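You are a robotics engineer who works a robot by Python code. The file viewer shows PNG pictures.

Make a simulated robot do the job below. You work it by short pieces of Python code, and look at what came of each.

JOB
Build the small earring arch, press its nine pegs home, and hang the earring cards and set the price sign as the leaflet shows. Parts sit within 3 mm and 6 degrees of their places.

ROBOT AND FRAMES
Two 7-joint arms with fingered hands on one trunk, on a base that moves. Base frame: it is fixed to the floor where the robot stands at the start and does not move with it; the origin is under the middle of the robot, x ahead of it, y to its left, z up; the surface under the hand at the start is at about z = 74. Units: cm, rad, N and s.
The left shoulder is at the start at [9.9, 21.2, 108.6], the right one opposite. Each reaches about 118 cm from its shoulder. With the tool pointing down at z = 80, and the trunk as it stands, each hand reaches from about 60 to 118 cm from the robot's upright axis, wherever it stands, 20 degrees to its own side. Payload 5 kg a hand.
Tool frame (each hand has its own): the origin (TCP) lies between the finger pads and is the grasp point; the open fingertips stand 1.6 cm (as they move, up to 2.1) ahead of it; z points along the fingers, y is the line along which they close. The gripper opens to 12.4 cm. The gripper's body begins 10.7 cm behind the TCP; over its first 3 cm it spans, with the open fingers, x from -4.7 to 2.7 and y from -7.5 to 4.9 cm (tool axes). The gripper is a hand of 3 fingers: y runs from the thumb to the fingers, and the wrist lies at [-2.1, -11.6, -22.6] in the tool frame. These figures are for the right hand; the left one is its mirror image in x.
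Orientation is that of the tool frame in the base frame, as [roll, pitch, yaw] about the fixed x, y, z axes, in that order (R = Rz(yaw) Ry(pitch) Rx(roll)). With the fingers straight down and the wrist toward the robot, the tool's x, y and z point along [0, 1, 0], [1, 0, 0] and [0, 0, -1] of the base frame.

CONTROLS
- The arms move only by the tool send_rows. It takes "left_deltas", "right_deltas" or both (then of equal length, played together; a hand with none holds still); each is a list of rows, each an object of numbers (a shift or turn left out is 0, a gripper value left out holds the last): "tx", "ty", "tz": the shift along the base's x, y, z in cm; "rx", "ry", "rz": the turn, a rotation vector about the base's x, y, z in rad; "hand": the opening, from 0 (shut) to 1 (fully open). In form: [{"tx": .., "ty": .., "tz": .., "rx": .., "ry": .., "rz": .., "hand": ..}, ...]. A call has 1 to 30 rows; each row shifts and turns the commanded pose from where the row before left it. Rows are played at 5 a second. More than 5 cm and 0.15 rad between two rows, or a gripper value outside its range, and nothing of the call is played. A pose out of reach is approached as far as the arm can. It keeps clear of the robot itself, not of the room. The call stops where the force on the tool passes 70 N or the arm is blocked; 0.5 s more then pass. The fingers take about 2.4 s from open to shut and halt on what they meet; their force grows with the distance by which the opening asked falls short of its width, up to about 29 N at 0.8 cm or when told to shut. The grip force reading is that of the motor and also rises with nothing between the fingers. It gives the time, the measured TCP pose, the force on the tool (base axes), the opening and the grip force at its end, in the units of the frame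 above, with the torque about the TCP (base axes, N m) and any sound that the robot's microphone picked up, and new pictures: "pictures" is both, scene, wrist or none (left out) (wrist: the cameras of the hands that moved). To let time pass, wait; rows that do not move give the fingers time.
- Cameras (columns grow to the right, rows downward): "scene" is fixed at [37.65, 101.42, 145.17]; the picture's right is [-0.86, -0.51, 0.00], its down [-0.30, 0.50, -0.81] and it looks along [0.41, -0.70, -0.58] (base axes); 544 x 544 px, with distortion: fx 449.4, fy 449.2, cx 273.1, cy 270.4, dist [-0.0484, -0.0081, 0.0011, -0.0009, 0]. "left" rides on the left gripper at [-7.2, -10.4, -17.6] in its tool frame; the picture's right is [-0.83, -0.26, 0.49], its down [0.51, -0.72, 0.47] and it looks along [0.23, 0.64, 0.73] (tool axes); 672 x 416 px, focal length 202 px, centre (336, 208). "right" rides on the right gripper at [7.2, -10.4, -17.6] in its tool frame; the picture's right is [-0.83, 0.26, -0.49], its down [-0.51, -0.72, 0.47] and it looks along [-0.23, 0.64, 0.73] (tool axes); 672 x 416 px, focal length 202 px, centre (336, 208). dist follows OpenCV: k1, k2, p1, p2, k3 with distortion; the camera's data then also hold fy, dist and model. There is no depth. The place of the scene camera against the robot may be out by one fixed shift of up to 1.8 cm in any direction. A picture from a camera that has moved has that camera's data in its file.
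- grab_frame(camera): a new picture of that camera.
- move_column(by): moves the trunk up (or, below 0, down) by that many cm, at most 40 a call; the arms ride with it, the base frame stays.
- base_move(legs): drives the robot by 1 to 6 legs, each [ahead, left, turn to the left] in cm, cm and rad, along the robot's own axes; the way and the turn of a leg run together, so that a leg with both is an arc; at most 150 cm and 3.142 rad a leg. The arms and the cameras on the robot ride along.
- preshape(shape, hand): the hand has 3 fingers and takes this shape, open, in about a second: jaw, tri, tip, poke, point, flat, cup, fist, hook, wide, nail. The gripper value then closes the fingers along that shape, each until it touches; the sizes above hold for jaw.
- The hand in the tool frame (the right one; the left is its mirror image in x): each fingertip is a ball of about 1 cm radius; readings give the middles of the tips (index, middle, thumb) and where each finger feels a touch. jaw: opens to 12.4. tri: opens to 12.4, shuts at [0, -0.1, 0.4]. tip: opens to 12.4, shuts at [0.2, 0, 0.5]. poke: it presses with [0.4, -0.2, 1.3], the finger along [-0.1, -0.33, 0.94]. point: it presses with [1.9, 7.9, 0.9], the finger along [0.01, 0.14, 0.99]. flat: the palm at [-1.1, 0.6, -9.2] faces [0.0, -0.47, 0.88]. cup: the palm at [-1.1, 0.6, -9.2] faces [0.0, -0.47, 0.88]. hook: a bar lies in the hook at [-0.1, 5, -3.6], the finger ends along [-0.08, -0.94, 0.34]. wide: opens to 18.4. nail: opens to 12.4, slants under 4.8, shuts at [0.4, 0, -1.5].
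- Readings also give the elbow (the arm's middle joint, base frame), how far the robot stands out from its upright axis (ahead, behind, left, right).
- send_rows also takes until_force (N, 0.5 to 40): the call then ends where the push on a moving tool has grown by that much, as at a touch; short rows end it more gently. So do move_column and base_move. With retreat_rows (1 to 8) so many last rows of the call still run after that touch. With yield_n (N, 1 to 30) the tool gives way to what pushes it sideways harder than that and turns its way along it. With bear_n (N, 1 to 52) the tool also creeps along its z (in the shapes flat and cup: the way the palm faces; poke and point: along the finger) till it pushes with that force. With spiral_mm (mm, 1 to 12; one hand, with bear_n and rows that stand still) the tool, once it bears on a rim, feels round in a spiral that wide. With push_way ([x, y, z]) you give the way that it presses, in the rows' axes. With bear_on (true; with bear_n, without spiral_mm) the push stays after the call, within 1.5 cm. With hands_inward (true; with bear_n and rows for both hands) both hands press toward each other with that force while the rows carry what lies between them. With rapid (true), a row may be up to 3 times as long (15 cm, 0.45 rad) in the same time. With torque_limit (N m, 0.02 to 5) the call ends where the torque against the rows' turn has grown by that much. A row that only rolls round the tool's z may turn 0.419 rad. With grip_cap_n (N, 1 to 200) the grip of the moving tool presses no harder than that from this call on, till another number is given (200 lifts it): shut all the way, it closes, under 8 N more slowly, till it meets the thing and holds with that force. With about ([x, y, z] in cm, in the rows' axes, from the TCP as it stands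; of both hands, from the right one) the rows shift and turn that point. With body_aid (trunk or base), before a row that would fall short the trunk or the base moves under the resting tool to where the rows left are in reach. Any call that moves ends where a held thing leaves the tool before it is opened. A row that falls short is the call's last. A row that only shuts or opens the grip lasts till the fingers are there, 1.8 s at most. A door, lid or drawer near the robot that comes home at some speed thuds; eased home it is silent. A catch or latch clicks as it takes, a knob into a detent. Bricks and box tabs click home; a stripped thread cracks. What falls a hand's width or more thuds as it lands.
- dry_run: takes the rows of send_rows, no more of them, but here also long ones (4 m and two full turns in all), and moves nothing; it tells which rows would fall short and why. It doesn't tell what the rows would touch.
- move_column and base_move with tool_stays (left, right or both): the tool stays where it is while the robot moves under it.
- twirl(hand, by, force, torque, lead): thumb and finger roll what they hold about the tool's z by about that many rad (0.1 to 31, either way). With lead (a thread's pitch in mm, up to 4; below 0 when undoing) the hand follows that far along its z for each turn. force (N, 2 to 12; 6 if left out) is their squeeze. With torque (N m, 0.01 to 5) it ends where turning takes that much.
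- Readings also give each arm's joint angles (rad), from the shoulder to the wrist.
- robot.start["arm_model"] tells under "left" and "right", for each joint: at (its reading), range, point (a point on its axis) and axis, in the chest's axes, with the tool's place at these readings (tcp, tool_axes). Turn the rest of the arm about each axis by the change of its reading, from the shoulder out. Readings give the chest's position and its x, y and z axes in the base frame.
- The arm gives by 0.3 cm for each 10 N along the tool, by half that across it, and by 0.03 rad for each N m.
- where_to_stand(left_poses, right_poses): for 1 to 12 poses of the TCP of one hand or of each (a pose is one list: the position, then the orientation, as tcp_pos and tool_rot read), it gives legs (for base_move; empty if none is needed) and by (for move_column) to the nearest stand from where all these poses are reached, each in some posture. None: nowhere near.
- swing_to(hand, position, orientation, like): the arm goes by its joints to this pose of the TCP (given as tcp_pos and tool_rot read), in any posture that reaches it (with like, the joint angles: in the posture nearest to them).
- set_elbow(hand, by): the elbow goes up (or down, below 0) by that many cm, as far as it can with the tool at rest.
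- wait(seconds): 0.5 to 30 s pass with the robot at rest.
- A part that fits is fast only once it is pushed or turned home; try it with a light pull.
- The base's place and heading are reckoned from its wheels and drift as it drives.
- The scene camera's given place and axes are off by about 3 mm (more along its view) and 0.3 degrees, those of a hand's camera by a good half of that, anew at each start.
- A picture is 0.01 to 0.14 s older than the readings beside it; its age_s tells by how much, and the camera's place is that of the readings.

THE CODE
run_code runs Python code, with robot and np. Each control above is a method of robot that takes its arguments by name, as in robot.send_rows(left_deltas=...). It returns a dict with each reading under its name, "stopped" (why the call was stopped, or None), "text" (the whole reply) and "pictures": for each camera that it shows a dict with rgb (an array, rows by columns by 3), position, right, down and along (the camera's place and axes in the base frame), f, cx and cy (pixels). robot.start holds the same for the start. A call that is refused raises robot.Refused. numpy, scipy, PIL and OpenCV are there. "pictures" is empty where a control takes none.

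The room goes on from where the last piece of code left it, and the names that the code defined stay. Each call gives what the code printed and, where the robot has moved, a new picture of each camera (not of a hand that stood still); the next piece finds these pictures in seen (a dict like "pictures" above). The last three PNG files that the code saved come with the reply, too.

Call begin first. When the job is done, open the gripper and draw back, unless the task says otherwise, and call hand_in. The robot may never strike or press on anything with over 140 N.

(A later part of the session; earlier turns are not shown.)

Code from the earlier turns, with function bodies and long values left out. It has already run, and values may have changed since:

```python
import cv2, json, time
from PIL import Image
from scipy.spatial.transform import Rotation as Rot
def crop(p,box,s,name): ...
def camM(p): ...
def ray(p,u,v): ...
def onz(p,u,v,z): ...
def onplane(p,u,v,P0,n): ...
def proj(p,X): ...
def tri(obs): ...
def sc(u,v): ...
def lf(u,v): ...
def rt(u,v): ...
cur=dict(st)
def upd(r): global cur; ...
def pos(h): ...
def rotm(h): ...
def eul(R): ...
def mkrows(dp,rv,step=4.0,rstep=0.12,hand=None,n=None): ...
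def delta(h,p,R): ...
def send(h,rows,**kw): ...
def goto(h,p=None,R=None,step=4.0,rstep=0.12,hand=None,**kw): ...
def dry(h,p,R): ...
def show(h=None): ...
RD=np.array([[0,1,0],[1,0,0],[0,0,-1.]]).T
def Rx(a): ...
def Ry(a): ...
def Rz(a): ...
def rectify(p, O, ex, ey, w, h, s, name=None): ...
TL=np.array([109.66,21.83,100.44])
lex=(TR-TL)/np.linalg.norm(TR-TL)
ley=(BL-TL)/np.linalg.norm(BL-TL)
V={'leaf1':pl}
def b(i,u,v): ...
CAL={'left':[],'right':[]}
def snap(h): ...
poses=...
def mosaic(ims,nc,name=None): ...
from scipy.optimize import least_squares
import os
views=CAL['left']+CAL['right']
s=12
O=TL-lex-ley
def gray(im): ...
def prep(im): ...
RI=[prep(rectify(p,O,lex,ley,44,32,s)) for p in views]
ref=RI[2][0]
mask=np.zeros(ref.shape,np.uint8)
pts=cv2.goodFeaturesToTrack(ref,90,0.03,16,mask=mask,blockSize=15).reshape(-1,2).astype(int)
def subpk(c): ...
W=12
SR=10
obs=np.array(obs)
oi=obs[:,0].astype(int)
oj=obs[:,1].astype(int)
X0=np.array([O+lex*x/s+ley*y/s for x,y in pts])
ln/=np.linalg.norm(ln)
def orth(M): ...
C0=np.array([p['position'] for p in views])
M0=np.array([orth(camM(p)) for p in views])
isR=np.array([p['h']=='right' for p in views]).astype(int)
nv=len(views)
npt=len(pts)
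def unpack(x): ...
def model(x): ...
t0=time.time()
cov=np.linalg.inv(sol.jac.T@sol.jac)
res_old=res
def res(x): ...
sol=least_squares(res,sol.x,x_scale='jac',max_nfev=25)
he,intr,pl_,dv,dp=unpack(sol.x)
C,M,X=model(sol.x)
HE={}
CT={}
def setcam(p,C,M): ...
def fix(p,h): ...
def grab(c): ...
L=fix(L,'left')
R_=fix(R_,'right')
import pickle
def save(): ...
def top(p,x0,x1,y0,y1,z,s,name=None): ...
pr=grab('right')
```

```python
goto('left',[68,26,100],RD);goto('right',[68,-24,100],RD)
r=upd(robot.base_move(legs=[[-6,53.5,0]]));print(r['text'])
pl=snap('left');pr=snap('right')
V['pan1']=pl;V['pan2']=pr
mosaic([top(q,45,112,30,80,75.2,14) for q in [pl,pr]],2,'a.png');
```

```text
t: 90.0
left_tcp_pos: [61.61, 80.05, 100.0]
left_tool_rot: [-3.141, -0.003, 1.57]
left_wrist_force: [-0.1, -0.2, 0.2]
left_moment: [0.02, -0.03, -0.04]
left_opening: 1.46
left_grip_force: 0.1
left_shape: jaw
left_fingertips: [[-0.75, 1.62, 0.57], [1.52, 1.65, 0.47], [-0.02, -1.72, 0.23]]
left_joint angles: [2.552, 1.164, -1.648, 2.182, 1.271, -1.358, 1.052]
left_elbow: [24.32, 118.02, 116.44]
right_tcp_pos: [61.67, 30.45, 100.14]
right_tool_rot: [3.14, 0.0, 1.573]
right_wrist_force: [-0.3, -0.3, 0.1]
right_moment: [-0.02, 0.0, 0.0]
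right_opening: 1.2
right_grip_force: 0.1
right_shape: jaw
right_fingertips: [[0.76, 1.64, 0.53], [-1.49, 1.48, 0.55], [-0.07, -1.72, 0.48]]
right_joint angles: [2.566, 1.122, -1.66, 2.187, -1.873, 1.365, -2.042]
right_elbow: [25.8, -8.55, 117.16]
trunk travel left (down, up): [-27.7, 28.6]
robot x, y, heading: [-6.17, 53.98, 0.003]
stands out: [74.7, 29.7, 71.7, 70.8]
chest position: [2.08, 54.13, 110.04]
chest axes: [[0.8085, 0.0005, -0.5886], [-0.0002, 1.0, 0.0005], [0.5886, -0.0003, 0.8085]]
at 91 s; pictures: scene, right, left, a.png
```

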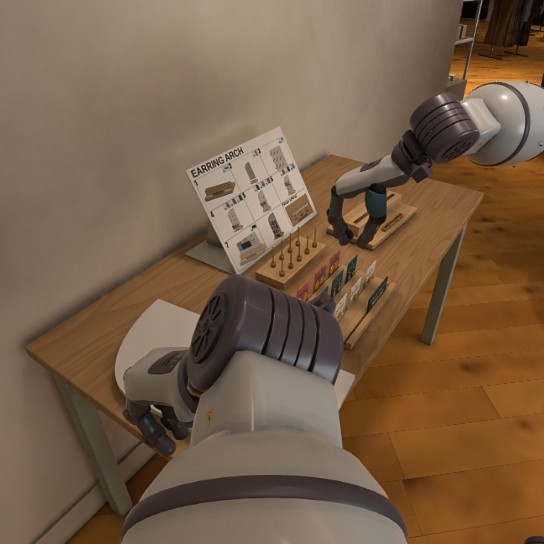

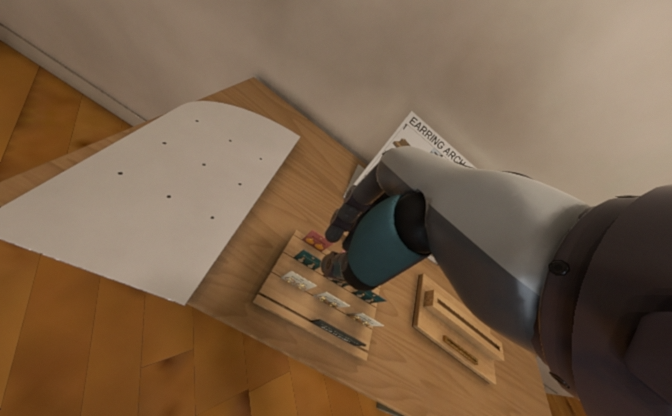

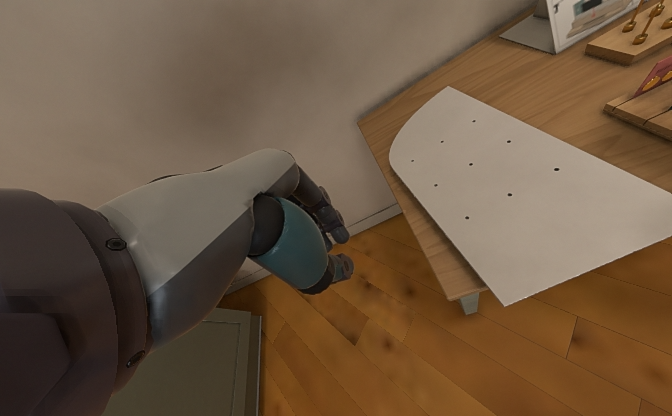

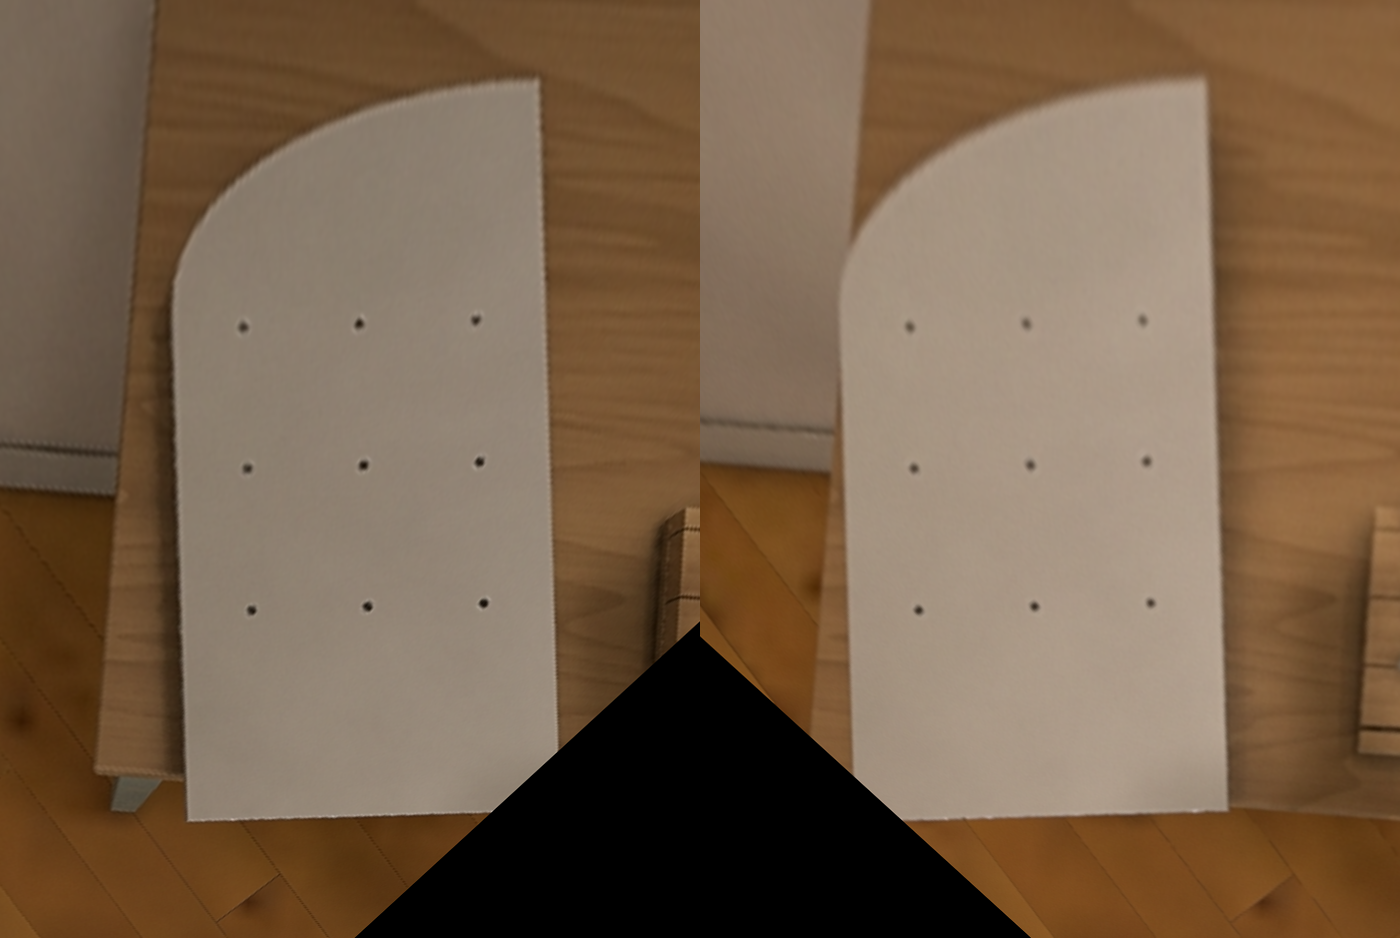

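```python
def tp(p,px,py,x1,y1,z,s): # pixel of a top view -> obs
    X=np.array([x1-py/s,y1-px/s,z]);u,v=proj(p,X)[0];return (p,u,v)
def blob(p,X,nrm,rad=0.3,win=0.8,s=40,dark=True,dbg=None):
    nrm=np.array(nrm,float);e1=np.cross(nrm,[0,0,1.]) if abs(nrm[2])<0.9 else np.cross(nrm,[1.,0,0]);e1/=np.linalg.norm(e1);e2=np.cross(nrm,e1)
    X=np.array(X,float)
    for it in range(3):
        O=X-win*(e1+e2);im=rectify(p,O,e1,e2,2*win+1e-6,2*win+1e-6,s);g=gray(im);n=g.shape[0]
        yy,xx=np.mgrid[:n,:n];rr=np.hypot(xx-win*s,yy-win*s)/s
        bg=np.median(g[(rr>win*0.75)&(rr<win)]);d=(bg-g) if dark else (g-bg);d[rr>win]=0
        w=np.clip(d-0.35*d.max(),0,None)
        X=O+e1*(w*xx).sum()/w.sum()/s+e2*(w*yy).sum()/w.sum()/s
    if dbg is not None: dbg.append(im)
    u,v=proj(p,X)[0];return (p,u,v),d.max()/max(bg,1)
hl=[(243,327),(359,323),(476,320),(247,468),(363,465),(479,462),(251,610),(367,606),(484,603)]
hr=[(210,327),(326,323),(443,320),(214,468),(330,465),(447,461),(218,610),(334,606),(451,603)]
Hs=[]
for a,c in zip(hl,hr):
    o1=blob(pl,[112-a[1]/14,80-a[0]/14,75.2],[0,0,1])[0];o2=blob(pr,[112-c[1]/14,80-c[0]/14,75.2],[0,0,1])[0]
    X,e=tri([o1,o2]);Hs.append(X);print(X,e)
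Hs=np.array(Hs)
for q,c in [(pl,(188,822)),(pl,(540,78)),(pr,(528,810)),(pr,(506,76))]:
    print(onz(*tp(q,*c,112,80,75.2,14),Hs[:,2].mean()))
print(dry('right',[50,42,84],Ry(-1.0)@RD))
```

```text
[86.274 63.302 77.889] [0.007 0.007]
[86.54  55.533 77.846] [0. 0.]
[86.746 47.731 77.87 ] [0. 0.]
[76.807 63.017 77.897] [0.005 0.005]
[77.05  55.249 77.871] [0.005 0.005]
[77.295 47.471 77.851] [0.013 0.013]
[67.337 62.73  77.867] [0.005 0.005]
[67.588 54.974 77.873] [0.008 0.008]
[67.82  47.201 77.863] [0.009 0.009]
[53.145 66.976 77.87 ]
[102.947  43.414  77.87 ]
[53.949 42.003 77.87 ]
[103.079  43.475  77.87 ]
right hand would fall short: row 4, 5, 6, 7, 8, 9 (row 4: joint 4 at its end (1 is at the shoulder); short by 2.2 cm and 0.087 rad; the last pose is in reach with the trunk moved by 5.0 cm; with body_aid the robot looks for a place from which the rows are in reach)
right fingertips at the last pose, as now bent (base frame): [[51.3, 42.7, 85.0], [51.2, 40.4, 84.9], [49.4, 41.9, 82.3]]
at 91 s; pictures: scene
```

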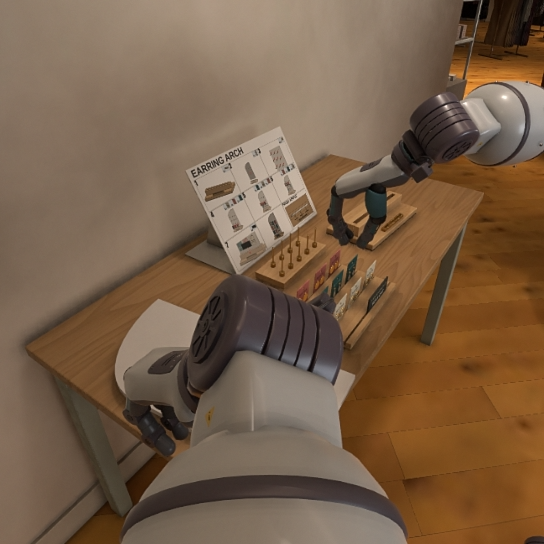

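```python
print('box corner',tri([(pl,260,316),(L,209,347)]))
for z in [0,20,40,60]: print(onz(pl,260,316,z),onz(pl,262,415,z),onz(pl,205,308,z))
RLv=Rx(-np.pi/2)@RD; RRv=Rx(np.pi/2)@RD
RLf=Ry(np.pi/2)@RLv; RRf=Ry(np.pi/2)@RRv
print(RLf,RRf)
print(dry('left',[72,86,74],RLv))
print(dry('left',[76,80,90],RLf))
print(dry('right',[76,30,95],RRf))
print(robot.where_to_stand(left_poses=[[76,64.5,77.3]+eul(RLf),[76,64.5,105]+eul(RLv)],right_poses=[[76,45.5,77.3]+eul(RRf),[76,45.5,105]+eul(RRv)])['text'])
```

```text
box corner (array([103.264, 195.449,  -1.433]), array([0.705, 0.705]))
[103.395 194.346   0.   ] [ 50.794 194.082   0.   ] [134.246 261.38    0.   ]
[ 94.497 173.721  20.   ] [ 50.837 173.502  20.   ] [120.104 229.36   20.   ]
[ 85.6   153.096  40.   ] [ 50.881 152.922  40.   ] [105.963 197.341  40.   ]
[ 76.702 132.471  60.   ] [ 50.925 132.341  60.   ] [ 91.821 165.321  60.   ]
[[-1.  0. -0.]
 [ 0.  0. -1.]
 [-0. -1. -0.]] [[ 1.  0. -0.]
 [ 0.  0.  1.]
 [ 0. -1. -0.]]
every row is in reach
left fingertips at the last pose, as now bent (base frame): [[73.6, 85.4, 74.8], [73.6, 85.4, 72.5], [70.3, 85.6, 74.0]]
every row is in reach
left fingertips at the last pose, as now bent (base frame): [[76.8, 79.5, 88.3], [74.5, 79.5, 88.3], [76.0, 79.7, 91.6]]
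every row is in reach
right fingertips at the last pose, as now bent (base frame): [[76.8, 30.5, 93.3], [74.5, 30.6, 93.4], [76.0, 30.5, 96.6]]
solution.py:74: UserWarning: Gimbal lock detected. Setting third angle to zero since it is not possible to uniquely determine all angles.
legs: []
by: 0.0
at 91 s; pictures: scene
```

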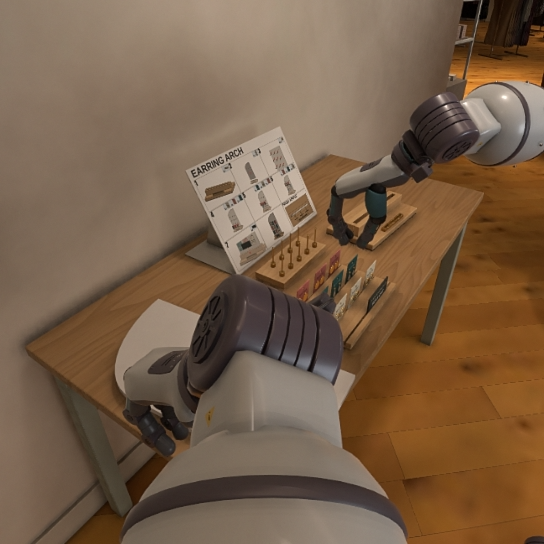

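```python
import warnings; warnings.filterwarnings('ignore')
goto('left',[70,86,95],RLv)
goto('left',[72,84,70],RLv)
pl=snap('left');V['under']=pl;show('left')
rectify(pl,[110,67,84],[-1,0,0],[0,0,-1],62,16,24,'a.png');
```

```text
resid left [ 0.21 -0.14 -0.17] [0.001 0.003 0.002]
left [71.81 84.14 70.14] [1.607, 1.569, 0.034] F [-0.4, -0.2, -1.0] M [-0.01, -0.02, 0.0] open 1.46 grip 0.1 q [0.906, 0.744, -0.318, 1.335, 2.454, -0.866, -0.147] el [16.4, 106.71, 75.3]
at 98 s; pictures: scene, left, a.png
```

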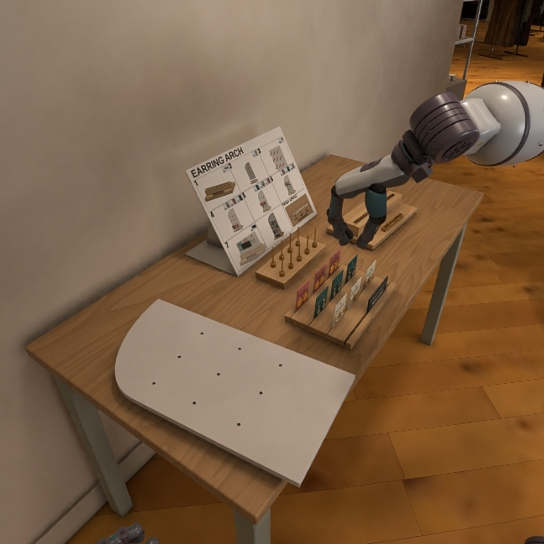

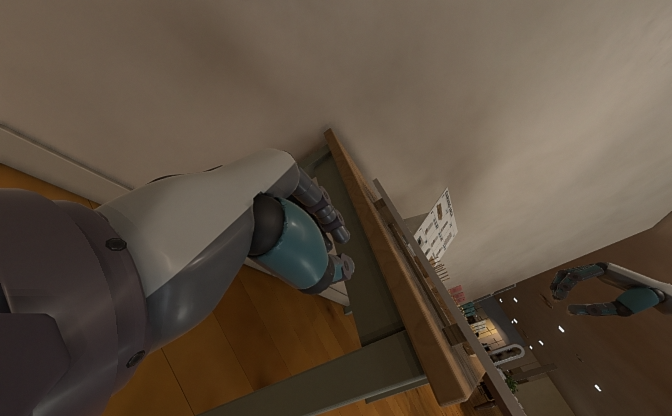

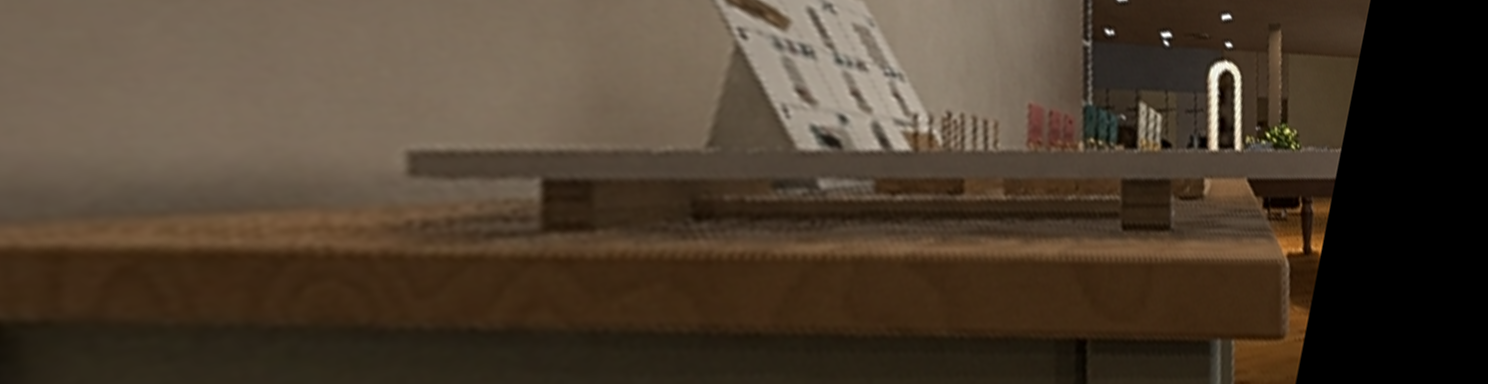

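```python
goto('left',[70,86,100],RLv)
goto('left',[66,70,106],RD)
goto('right',[70,34,100],RRv)
goto('left',[62,50,103],RD)
def handview(cam,h,s=24,xoff=0):
    p=snap(cam);R=rotm(h);t=pos(h)
    im=rectify(p,t+R@np.array([xoff,-11,-17]),R[:,1],R[:,2],22,21,s).copy()
    for k in range(-10,11,5): cv2.line(im,(int((k+11)*s),0),(int((k+11)*s),21*s),(0,255,255) if k==0 else (0,140,140),1)
    for k in range(-15,4,5): cv2.line(im,(0,int((k+17)*s)),(22*s,int((k+17)*s)),(0,255,255) if k==0 else (0,140,140),1)
    return im
def grip(h,v,**kw):
    return send(h,[dict(hand=float(v)),dict()],**kw)
ims=[]
for shape,ops in [('jaw',[0.1,0.3,0.5]),('tip',[0.1]),('nail',[0.1,0.3])]:
    upd(robot.preshape(shape=shape,hand='left'))
    for o in ops:
        grip('left',o);upd(robot.wait(seconds=1))
        ims.append(handview('right','left'));print(shape,o,cur['left_opening'],cur['left_fingertips'])
mosaic(ims,3,'a.png');show()
```

```text
jaw 0.1 1.24 [[-0.72, 1.48, 0.42], [1.5, 1.48, 0.47], [0.02, -1.69, 0.27]]
jaw 0.3 3.68 [[-0.81, 2.73, 0.51], [1.47, 2.81, 0.48], [0.01, -3.04, 0.36]]
jaw 0.5 6.03 [[-0.85, 4.04, 0.45], [1.51, 4.05, 0.57], [-0.04, -4.21, 0.32]]
tip 0.1 1.19 [[-0.33, 1.56, 0.47], [1.27, -0.53, -5.67], [0.03, -1.69, 0.41]]
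nail 0.1 1.32 [[-0.51, 1.61, -1.39], [1.37, -0.38, -5.61], [-0.26, -1.72, -1.67]]
nail 0.3 3.69 [[-0.47, 2.9, -1.44], [1.37, -0.38, -5.61], [-0.31, -2.9, -1.56]]
left [ 62.12  50.02 102.92] [-3.138, 0.002, 1.57] F [0.6, 0.1, 0.5] M [0.03, 0.01, 0.05] open 3.69 grip 0.0 q [2.292, 0.483, -1.285, 2.019, 1.131, -1.777, 1.419] el [47.24, 94.74, 113.4]
right [70.02 34.01 99.88] [1.947, -1.567, 2.768] F [-0.5, -0.3, 0.1] M [0.0, 0.02, 0.01] open 1.2 grip 0.1 q [1.47, 1.199, -0.908, 1.883, -0.367, 0.335, -3.014] el [20.15, -10.66, 96.8]
at 133 s; pictures: scene, right, left, a.png
```

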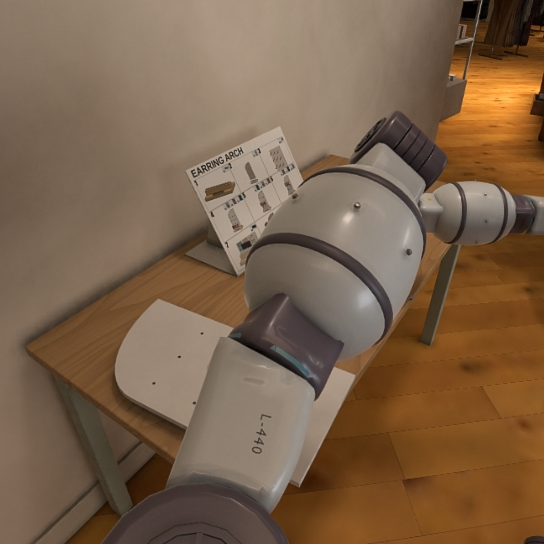

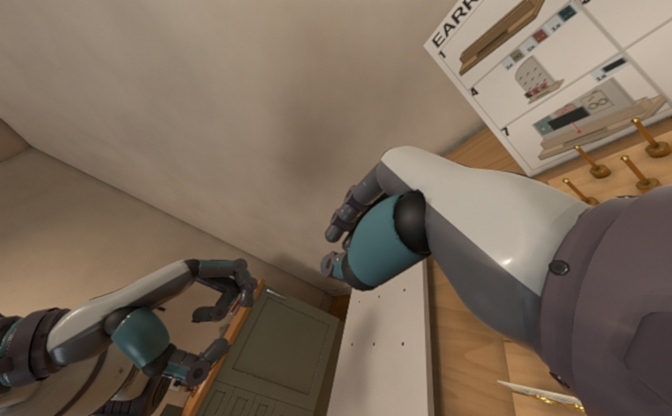

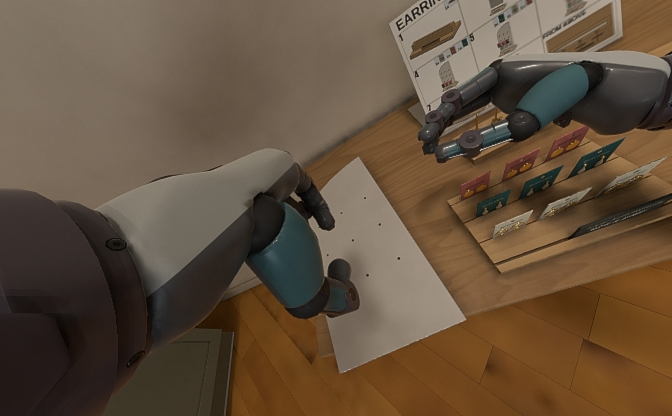

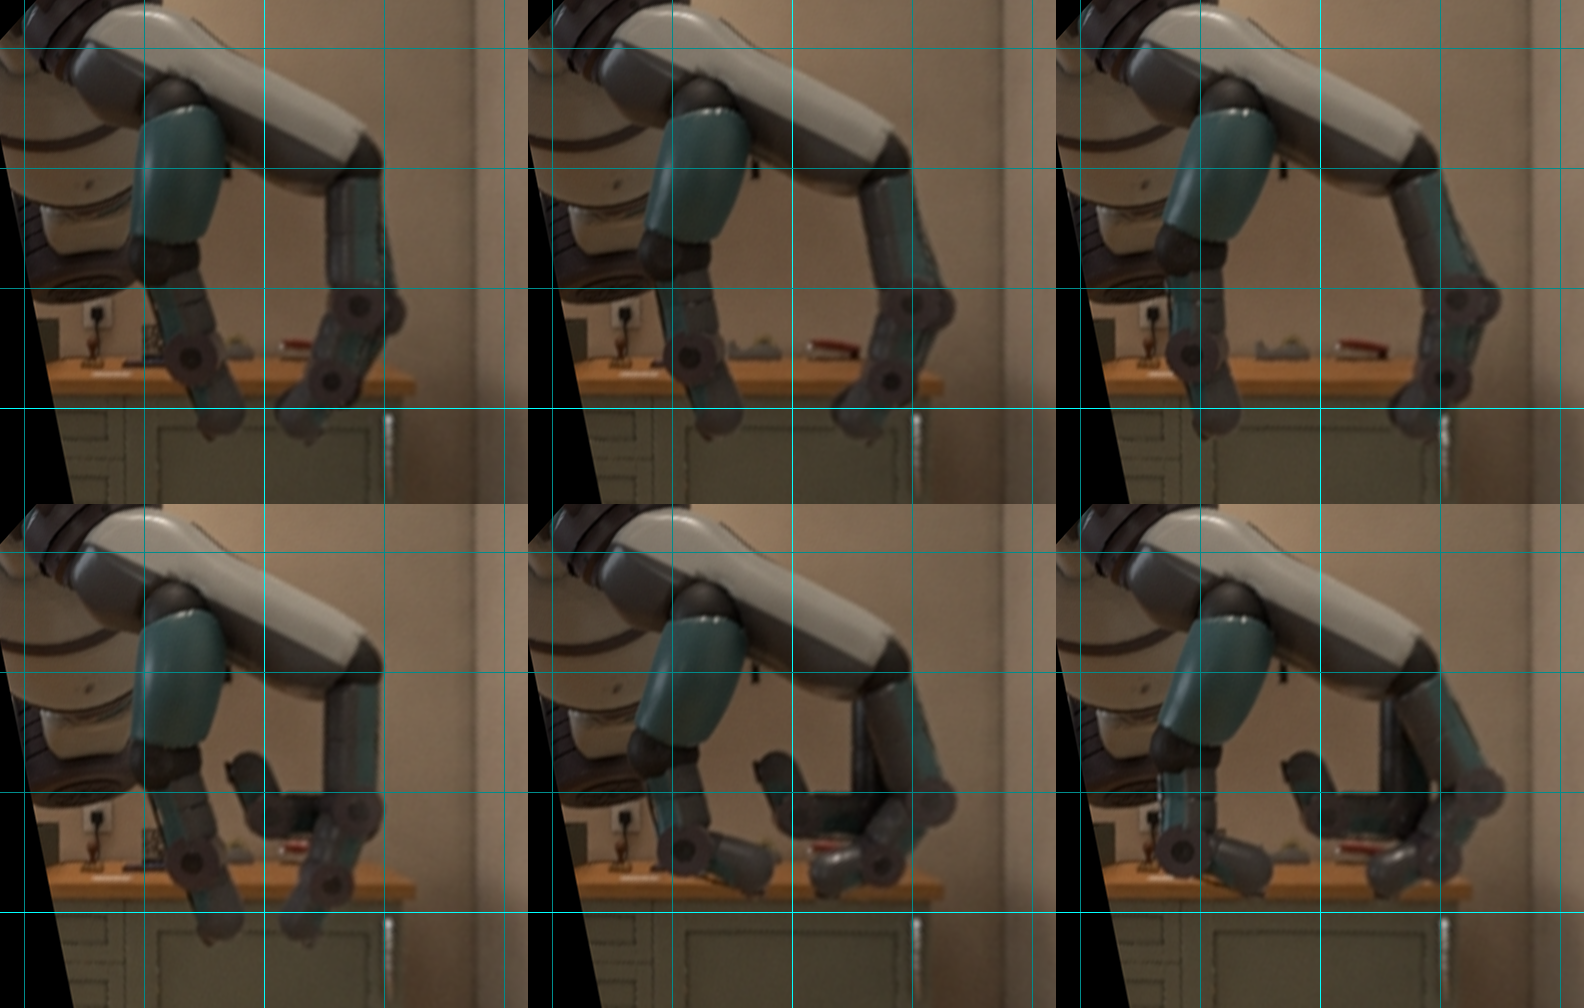

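```python
upd(robot.preshape(shape='jaw',hand='left'))
def panelgrasp(th,yaw):
    return Rz(yaw)@Rx(th)@RLf, Rz(yaw)@Rx(-th)@RRf
RL,RR=panelgrasp(np.radians(41),0.0297);print(RL[:,2],RR[:,2])
goto('left',[70,74,104],RD,hand=0.26)
pl=snap('left')
goto('right',[72,22,104],RD,hand=0.26)
pr=snap('right')
goto('left',[72,56,98],RD)
pl2=snap('left')
mosaic([top(q,52,92,15,50,76.2,16) for q in [pl2,pr]]+[top(q,52,92,15,50,82.5,16) for q in [pl2,pr]],2,'a.png');
```

```text
[ 0.022 -0.754 -0.656] [-0.022  0.754 -0.656]
at 143 s; pictures: scene, right, left, a.png
```

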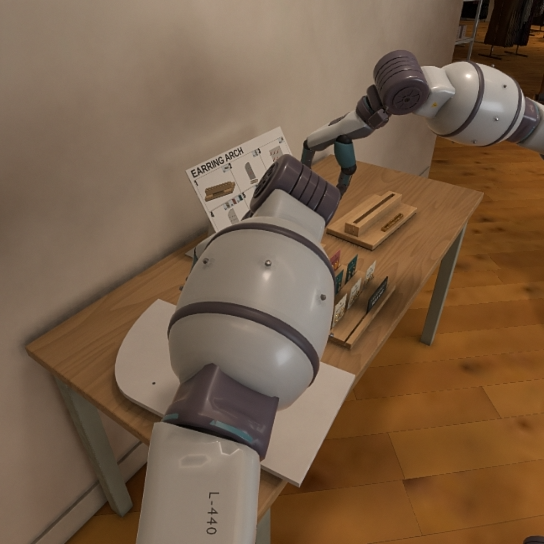

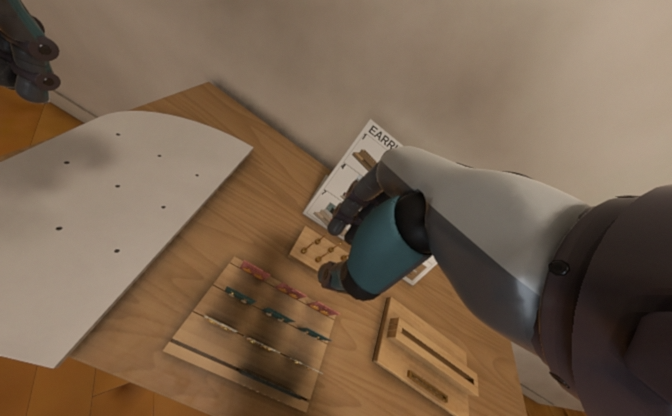

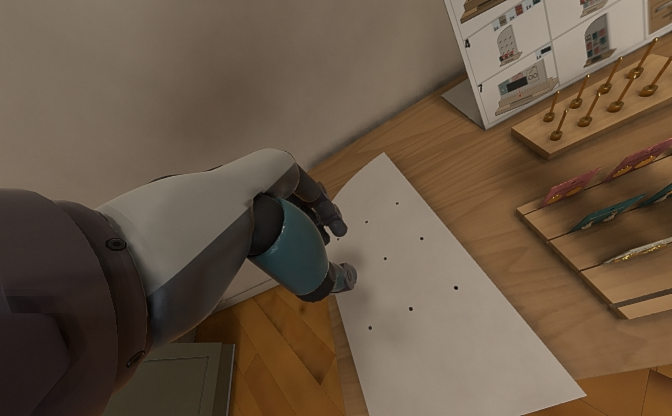

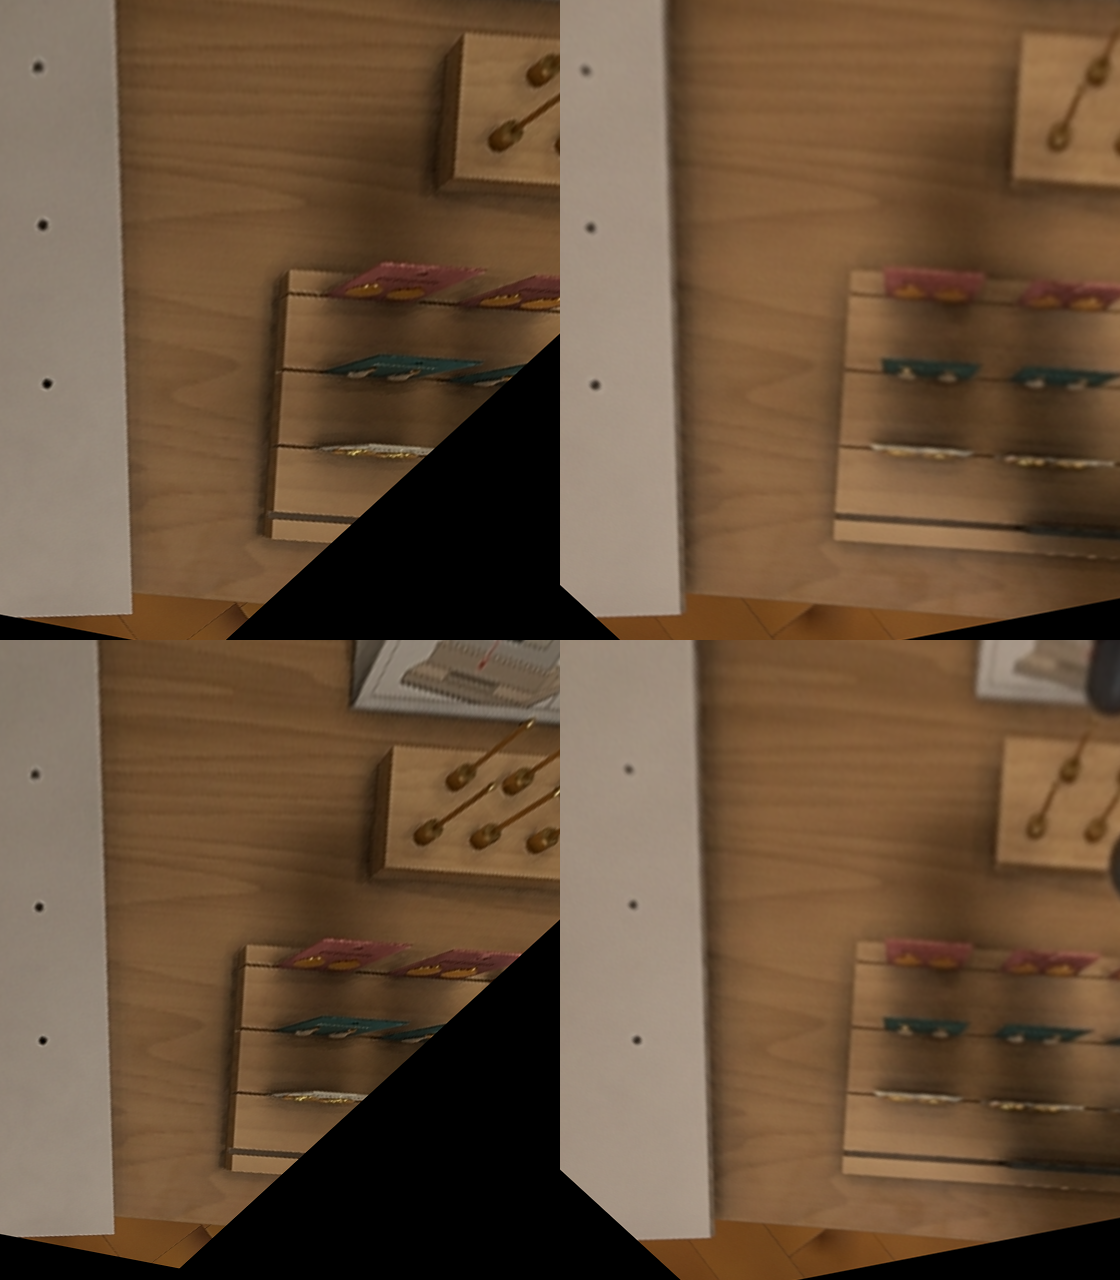

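```python
PC=Hs[4].copy();pyaw=0.0297
pv=Rz(pyaw)@np.array([1.,0,0]);pu=Rz(pyaw)@np.array([0,1.,0])
def tipc(h): 
    f=np.array(cur[h+'_fingertips']);return (f[0]+f[1])/2*np.array([0,1,1])
def tipsw(h): return pos(h)+np.array(cur[h+'_fingertips'])@rotm(h).T
def pgpose(h,lat,z):
    sg=1 if h=='left' else -1;R=RL if h=='left' else RR
    T=PC+pu*sg*lat;T[2]=z
    return T-R@np.array([0,2.52,0.5]),R
for h in ['left','right']:
    p_,R=pgpose(h,14.1,92);print(dry(h,p_,R))
    print(robot.where_to_stand(**{h+'_poses':[list(pgpose(h,14.1,75.4)[0])+eul(R)]})['text'])
for h in ['left','right']:
    p_,R=pgpose(h,14.1,92);goto(h,p_,R)
    print(dry(h,*pgpose(h,14.1,75.4)))
show()
```

```text
every row is in reach
left fingertips at the last pose, as now bent (base frame): [[77.5, 69.5, 91.9], [75.0, 69.5, 91.9], [76.7, 66.1, 95.9]]
legs: []
by: 0.0
every row is in reach
right fingertips at the last pose, as now bent (base frame): [[78.2, 41.2, 92.1], [75.9, 41.0, 92.0], [77.3, 44.5, 96.0]]
legs: []
by: 0.0
every row is in reach
left fingertips at the last pose, as now bent (base frame): [[77.5, 69.6, 75.4], [75.0, 69.6, 75.4], [76.7, 66.2, 79.4]]
every row is in reach
right fingertips at the last pose, as now bent (base frame): [[78.4, 41.1, 75.5], [76.1, 41.0, 75.4], [77.5, 44.4, 79.5]]
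left [76.57 67.96 94.14] [-2.285, 0.004, -3.111] F [-0.3, 0.2, -1.5] M [0.0, 0.0, 0.01] open 3.17 grip 0.1 q [1.981, 0.689, -1.038, 1.538, 1.524, -1.792, 2.41] el [42.27, 103.44, 102.02]
right [77.29 42.37 94.18] [-2.289, 0.002, 0.036] F [0.6, -0.3, -1.0] M [0.0, -0.01, -0.01] open 3.1 grip 0.1 q [2.196, 0.703, -1.37, 1.489, -1.438, 1.625, -0.803] el [42.23, 4.95, 109.08]
at 150 s; pictures: scene, right, left
```

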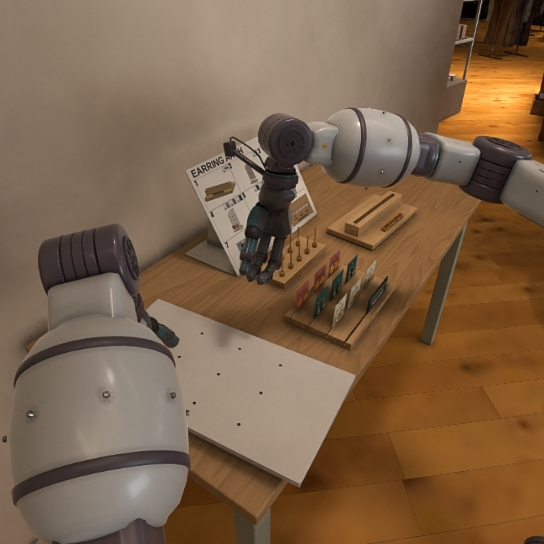

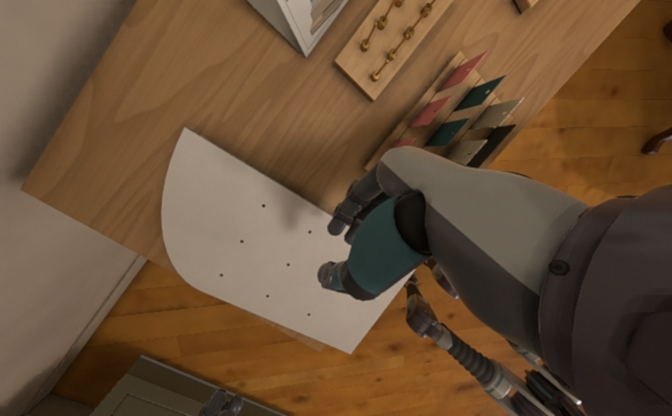

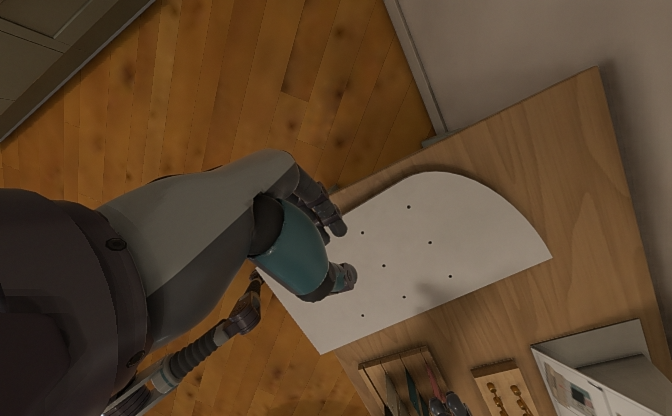

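```python
ZT={}
for h in ['left','right']:
    goto(h,*pgpose(h,14.2,77.0),step=3)
    upd(robot.wait(seconds=0.5));print(h,tipsw(h),cur[h+'_wrist_force'])
    r=send(h,mkrows([0,0,-2.2],[0,0,0],n=14),until_force=2.5)
    upd(robot.wait(seconds=0.5));print(h,tipsw(h),cur[h+'_wrist_force'])
print(r['text'])
```

```text
left [[77.676 69.633 76.961]
 [75.195 69.648 77.135]
 [76.801 66.312 81.157]] [0.5, 0.0, -0.1]
STOP stopped in row 11 (left hand): the force on the tool changed by as much as was asked; the commanded pose now lies on the row's line, as far along as the tool got
left [[77.61  69.616 75.611]
 [75.119 69.647 75.649]
 [76.849 66.29  79.828]] [-0.4, 0.6, 0.5]
right [[78.314 41.134 76.808]
 [75.956 41.025 76.846]
 [77.451 44.485 80.832]] [0.0, 0.5, 0.0]
STOP stopped in row 11 (right hand): the force on the tool changed by as much as was asked; the commanded pose now lies on the row's line, as far along as the tool got
right [[78.222 40.944 75.527]
 [75.922 40.92  75.601]
 [77.363 44.295 79.552]] [0.6, 0.5, 1.9]
t: 161.0
left_tcp_pos: [76.72, 68.35, 77.97]
left_tool_rot: [-2.289, 0.0, -3.113]
left_wrist_force: [0.5, 0.2, 1.9]
left_moment: [0.07, 0.04, 0.0]
left_opening: 3.21
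left_grip_force: 0.1
left_shape: jaw
left_fingertips: [[-0.92, 2.62, 0.56], [1.57, 2.66, 0.46], [-0.06, -2.73, 0.3]]
left_touch: [-, [1.67, 5.15, 0.1], -]
left_joint angles: [1.791, 0.705, -1.1, 1.532, 1.401, -1.602, 2.339]
left_elbow: [39.52, 104.01, 94.79]
right_tcp_pos: [77.37, 42.23, 77.82]
right_tool_rot: [-2.29, 0.003, 0.031]
right_wrist_force: [0.8, 0.7, 1.3]
right_moment: [-0.06, 0.03, 0.04]
right_opening: 3.16
right_grip_force: 0.2
right_shape: jaw
right_fingertips: [[0.81, 2.58, 0.53], [-1.49, 2.5, 0.52], [0.04, -2.67, 0.42]]
right_touch: [-, [-1.58, 5.1, 0.0], -]
right_joint angles: [2.019, 0.712, -1.447, 1.492, -1.552, 1.428, -0.84]
right_elbow: [41.77, 4.65, 102.37]
right joints allow a turn about the tool's z of: [4.887, -1.571]
trunk travel left (down, up): [-27.6, 28.8]
robot x, y, heading: [-6.18, 54.01, 0.003]
stands out: [93.0, 29.7, 59.3, 58.3]
chest position: [1.83, 54.31, 109.88]
chest axes: [[0.8079, 0.0004, -0.5894], [-0.0005, 1.0, 0.0], [0.5894, 0.0003, 0.8079]]
stopped in row 11 (right hand): the force on the tool changed by as much as was asked; the commanded pose now lies on the row's line, as far along as the tool got
at 162 s; pictures: scene, right, left
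```

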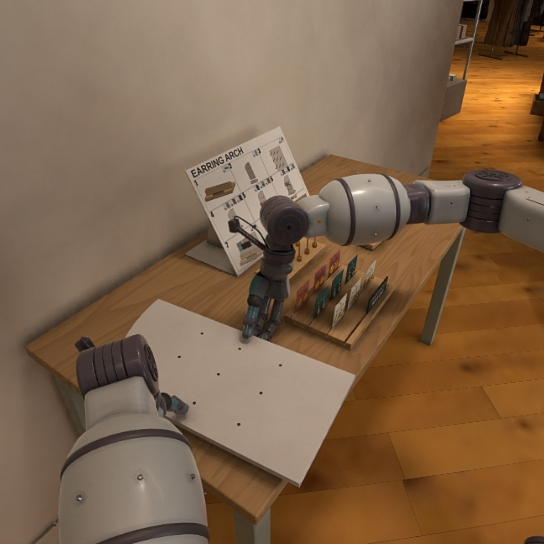

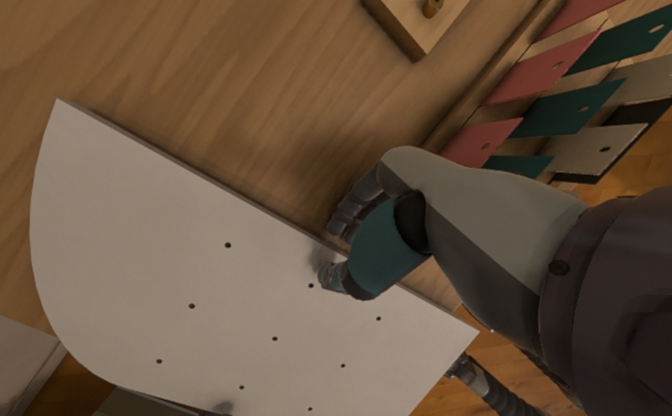

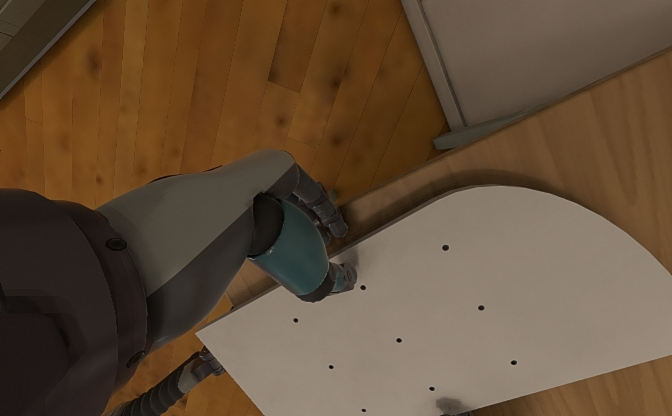

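```python
def send2(rl,rr,**kw):
    r=None
    for i in range(0,len(rl),30):
        r=upd(robot.send_rows(left_deltas=rl[i:i+30],right_deltas=rr[i:i+30],**kw))
        if r['stopped']: print('STOP',r['stopped']);break
    return r
Z3=[0,0,0]
r=send2(mkrows(-pu*3.6+[0,0,0.03],Z3,n=18),mkrows(pu*3.7+[0,0,0.03],Z3,n=18),until_force=7)
r=upd(robot.wait(seconds=0.5))
for h in ['left','right']: print(h,tipsw(h),cur[h+'_wrist_force'],r.get(h+'_touch'))
```

```text
left [[77.787 66.159 75.647]
 [75.402 65.969 75.745]
 [77.131 62.782 79.74 ]] [-0.4, 3.2, -1.9] [[-0.86, 2.81, -1.49], [1.64, 5.02, -0.08], None]
right [[78.396 44.546 75.441]
 [75.885 44.578 75.55 ]
 [77.421 47.912 79.454]] [0.3, -5.6, 2.1] [[1.01, 2.79, -1.6], [-1.65, 4.98, -0.01], None]
at 166 s; pictures: scene, right, left
```

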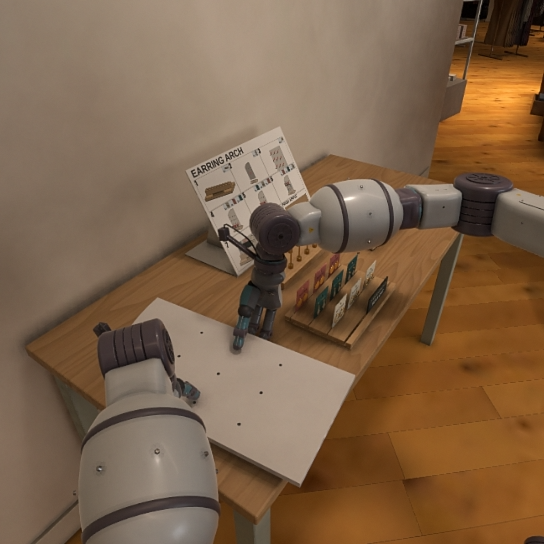

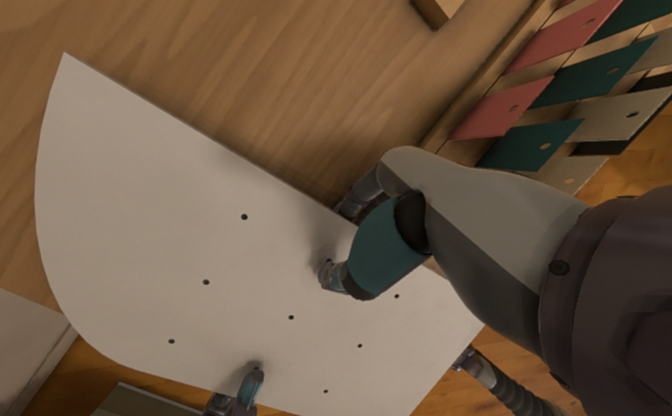

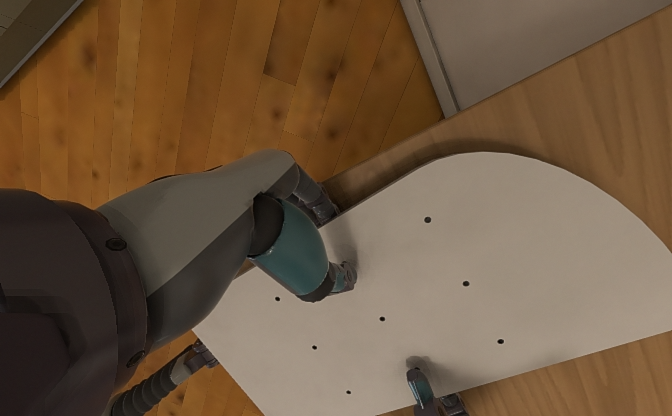

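```python
def rep(r=None,hs=('left','right')):
    for h in hs:
        print(h,pos(h),'F',cur[h+'_wrist_force'],'M',cur[h+'_moment'],'op',cur[h+'_opening'],'g',cur[h+'_grip_force'],'touch',r.get(h+'_touch') if r else '','tips',cur[h+'_fingertips'])
    if r and r.get('sound'): print('SOUND',r['sound'])
rows=[dict(hand=0.22,tz=0.05),dict(hand=0.19,tz=0.05),dict(hand=0.15,tz=0.05),dict(hand=0.1),dict(hand=0.05),dict(hand=0.0),dict(),dict(),dict()]
r=send2(rows,rows);rep(r)
rows=mkrows([0,0,1.5],Z3,n=5)+[{},{},{}]
r=send2(rows,rows);rep(r)
```

```text
left [77.02 64.82 77.87] F [0.0, 4.9, -0.6] M [-0.61, 0.01, 0.06] op 2.4 g 28.8 touch [[-1.07, 2.61, -1.75], [1.58, 1.37, -0.19], [-0.12, -0.73, 0.53]] tips [[-0.92, 2.07, 0.34], [1.58, 1.99, 0.28], [-0.1, -1.34, 0.03]]
right [77.41 45.96 77.85] F [0.8, -6.8, 0.2] M [0.68, 0.05, -0.04] op 2.25 g 28.8 touch [[0.97, 2.65, -1.75], [-1.56, 1.29, -0.13], [0.14, -0.94, 0.6]] tips [[0.76, 2.06, 0.23], [-1.52, 1.79, 0.43], [0.01, -1.55, 0.13]]
left [77.03 64.8  79.37] F [0.0, 6.6, -2.9] M [-0.58, -0.06, 0.07] op 2.36 g 29.3 touch [[-0.92, 2.57, -1.7], [1.65, 1.45, -0.1], [-0.08, -0.8, 0.52]] tips [[-0.92, 2.07, 0.34], [1.62, 1.98, 0.45], [0.07, -1.44, 0.12]]
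right [77.36 45.94 79.26] F [0.3, -6.9, -2.7] M [0.77, 0.0, -0.09] op 2.29 g 29.2 touch [[0.98, 2.6, -1.82], [-1.56, 1.33, -0.16], [0.02, -0.94, 0.57]] tips [[0.82, 1.93, 0.26], [-1.52, 1.79, 0.43], [0.01, -1.55, 0.13]]
at 170 s; pictures: scene, right, left
```

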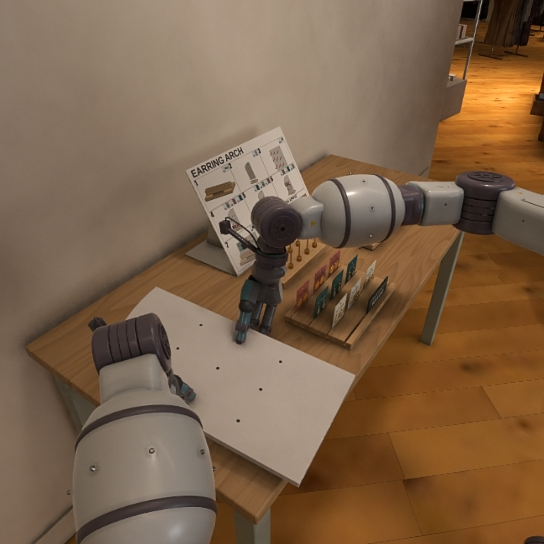

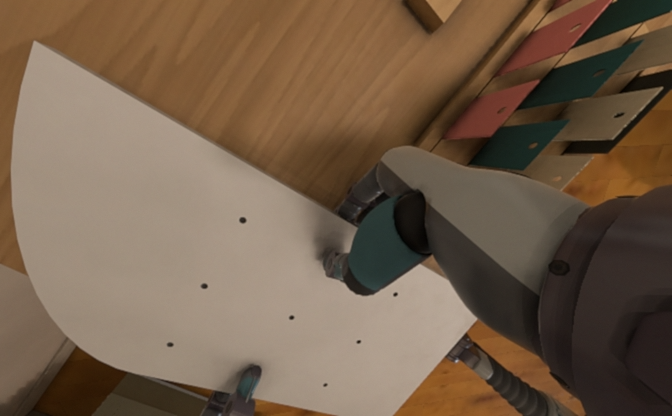

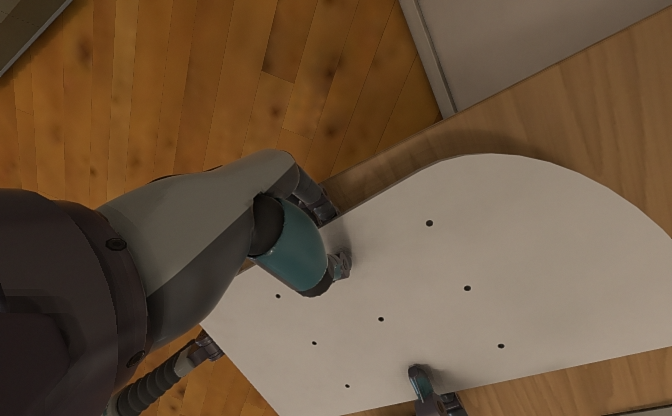

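```python
rows=mkrows([0,0,6],Z3,n=10)+[{},{},{}]
r=send2(rows,rows);rep(r)
DU,DV=7.78,9.47
HM=np.array([[0,-(i-1)*DU,(j-1)*DV] for j in (2,1,0) for i in range(3)]) # panel frame: x into the panel, y left, z up; origin centre hole on the front face
def detect_holes(p,T,R,win=1.0,minc=0.3):
    out=[]
    for k,m in enumerate(HM):
        X=T+R@m;c=camM(p)@(X-p['position']);uv=proj(p,X)[0]
        if c[2]<3 or not(6<uv[0]<665 and 6<uv[1]<409): continue
        dbg=[]
        try: (pp,u,v),con=blob(p,X,R[:,0],win=win,dbg=dbg)
        except Exception as e: continue
        g=gray(dbg[0]);n=g.shape[0];yy,xx=np.mgrid[:n,:n];rr=np.hypot(xx-n/2,yy-n/2)/n*2
        ring=g[(rr>0.7)&(rr<0.98)]
        if con>minc and ring.std()<0.07*ring.mean() and ring.mean()>70: out.append((k,u,v))
    return out
def fitpanel(ps,T,R,win=1.0):
    for it in range(2):
        D=[(p,detect_holes(p,T,R,win if it==0 else 0.8)) for p in ps]
        def rs(x):
            R2=Rot.from_rotvec(x[3:]).as_matrix()@R;T2=T+x[:3]
            return np.concatenate([(proj(p,T2+HM[[k for k,_,_ in d]]@R2.T)-np.array([[u,v] for _,u,v in d])).ravel() for p,d in D if d])
        s_=least_squares(rs,np.zeros(6),loss='soft_l1',f_scale=0.3)
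        R=Rot.from_rotvec(s_.x[3:]).as_matrix()@R;T=T+s_.x[:3]
    print('holes',[[k for k,_,_ in d] for _,d in D],'rms',np.sqrt((s_.fun**2).mean()).round(2))
    return T,R
pl=snap('left');pr=snap('right')
PT,PR=fitpanel([pl,pr],PC+[0,0,7.5],Rz(pyaw)@Ry(np.pi/2-0.08),win=1.5)
print(PT,PR)
```

```text
left [77.05 64.92 85.26] F [0.0, 6.0, -3.8] M [-0.73, -0.08, -0.03] op 2.32 g 28.9 touch [[-0.83, 2.68, -1.64], [1.65, 1.39, -0.12], [-0.02, -0.91, 0.59]] tips [[-0.76, 1.9, 0.41], [1.62, 1.98, 0.45], [0.07, -1.44, 0.12]]
right [77.44 45.95 85.36] F [0.0, -5.4, -3.4] M [0.73, 0.01, -0.07] op 2.29 g 29.1 touch [[1.01, 2.57, -1.81], [-1.58, 1.33, -0.16], [0.05, -0.91, 0.61]] tips [[0.82, 1.93, 0.26], [-1.52, 1.92, 0.35], [0.01, -1.55, 0.13]]
holes [[0, 1, 2, 4, 6, 7, 8], [0, 1, 2, 4, 6, 7, 8]] rms 0.3
[77.153 55.38  85.643] [[ 0.06  -0.031  0.998]
 [ 0.004  1.     0.03 ]
 [-0.998  0.002  0.06 ]]
at 174 s; pictures: scene, right, left
```

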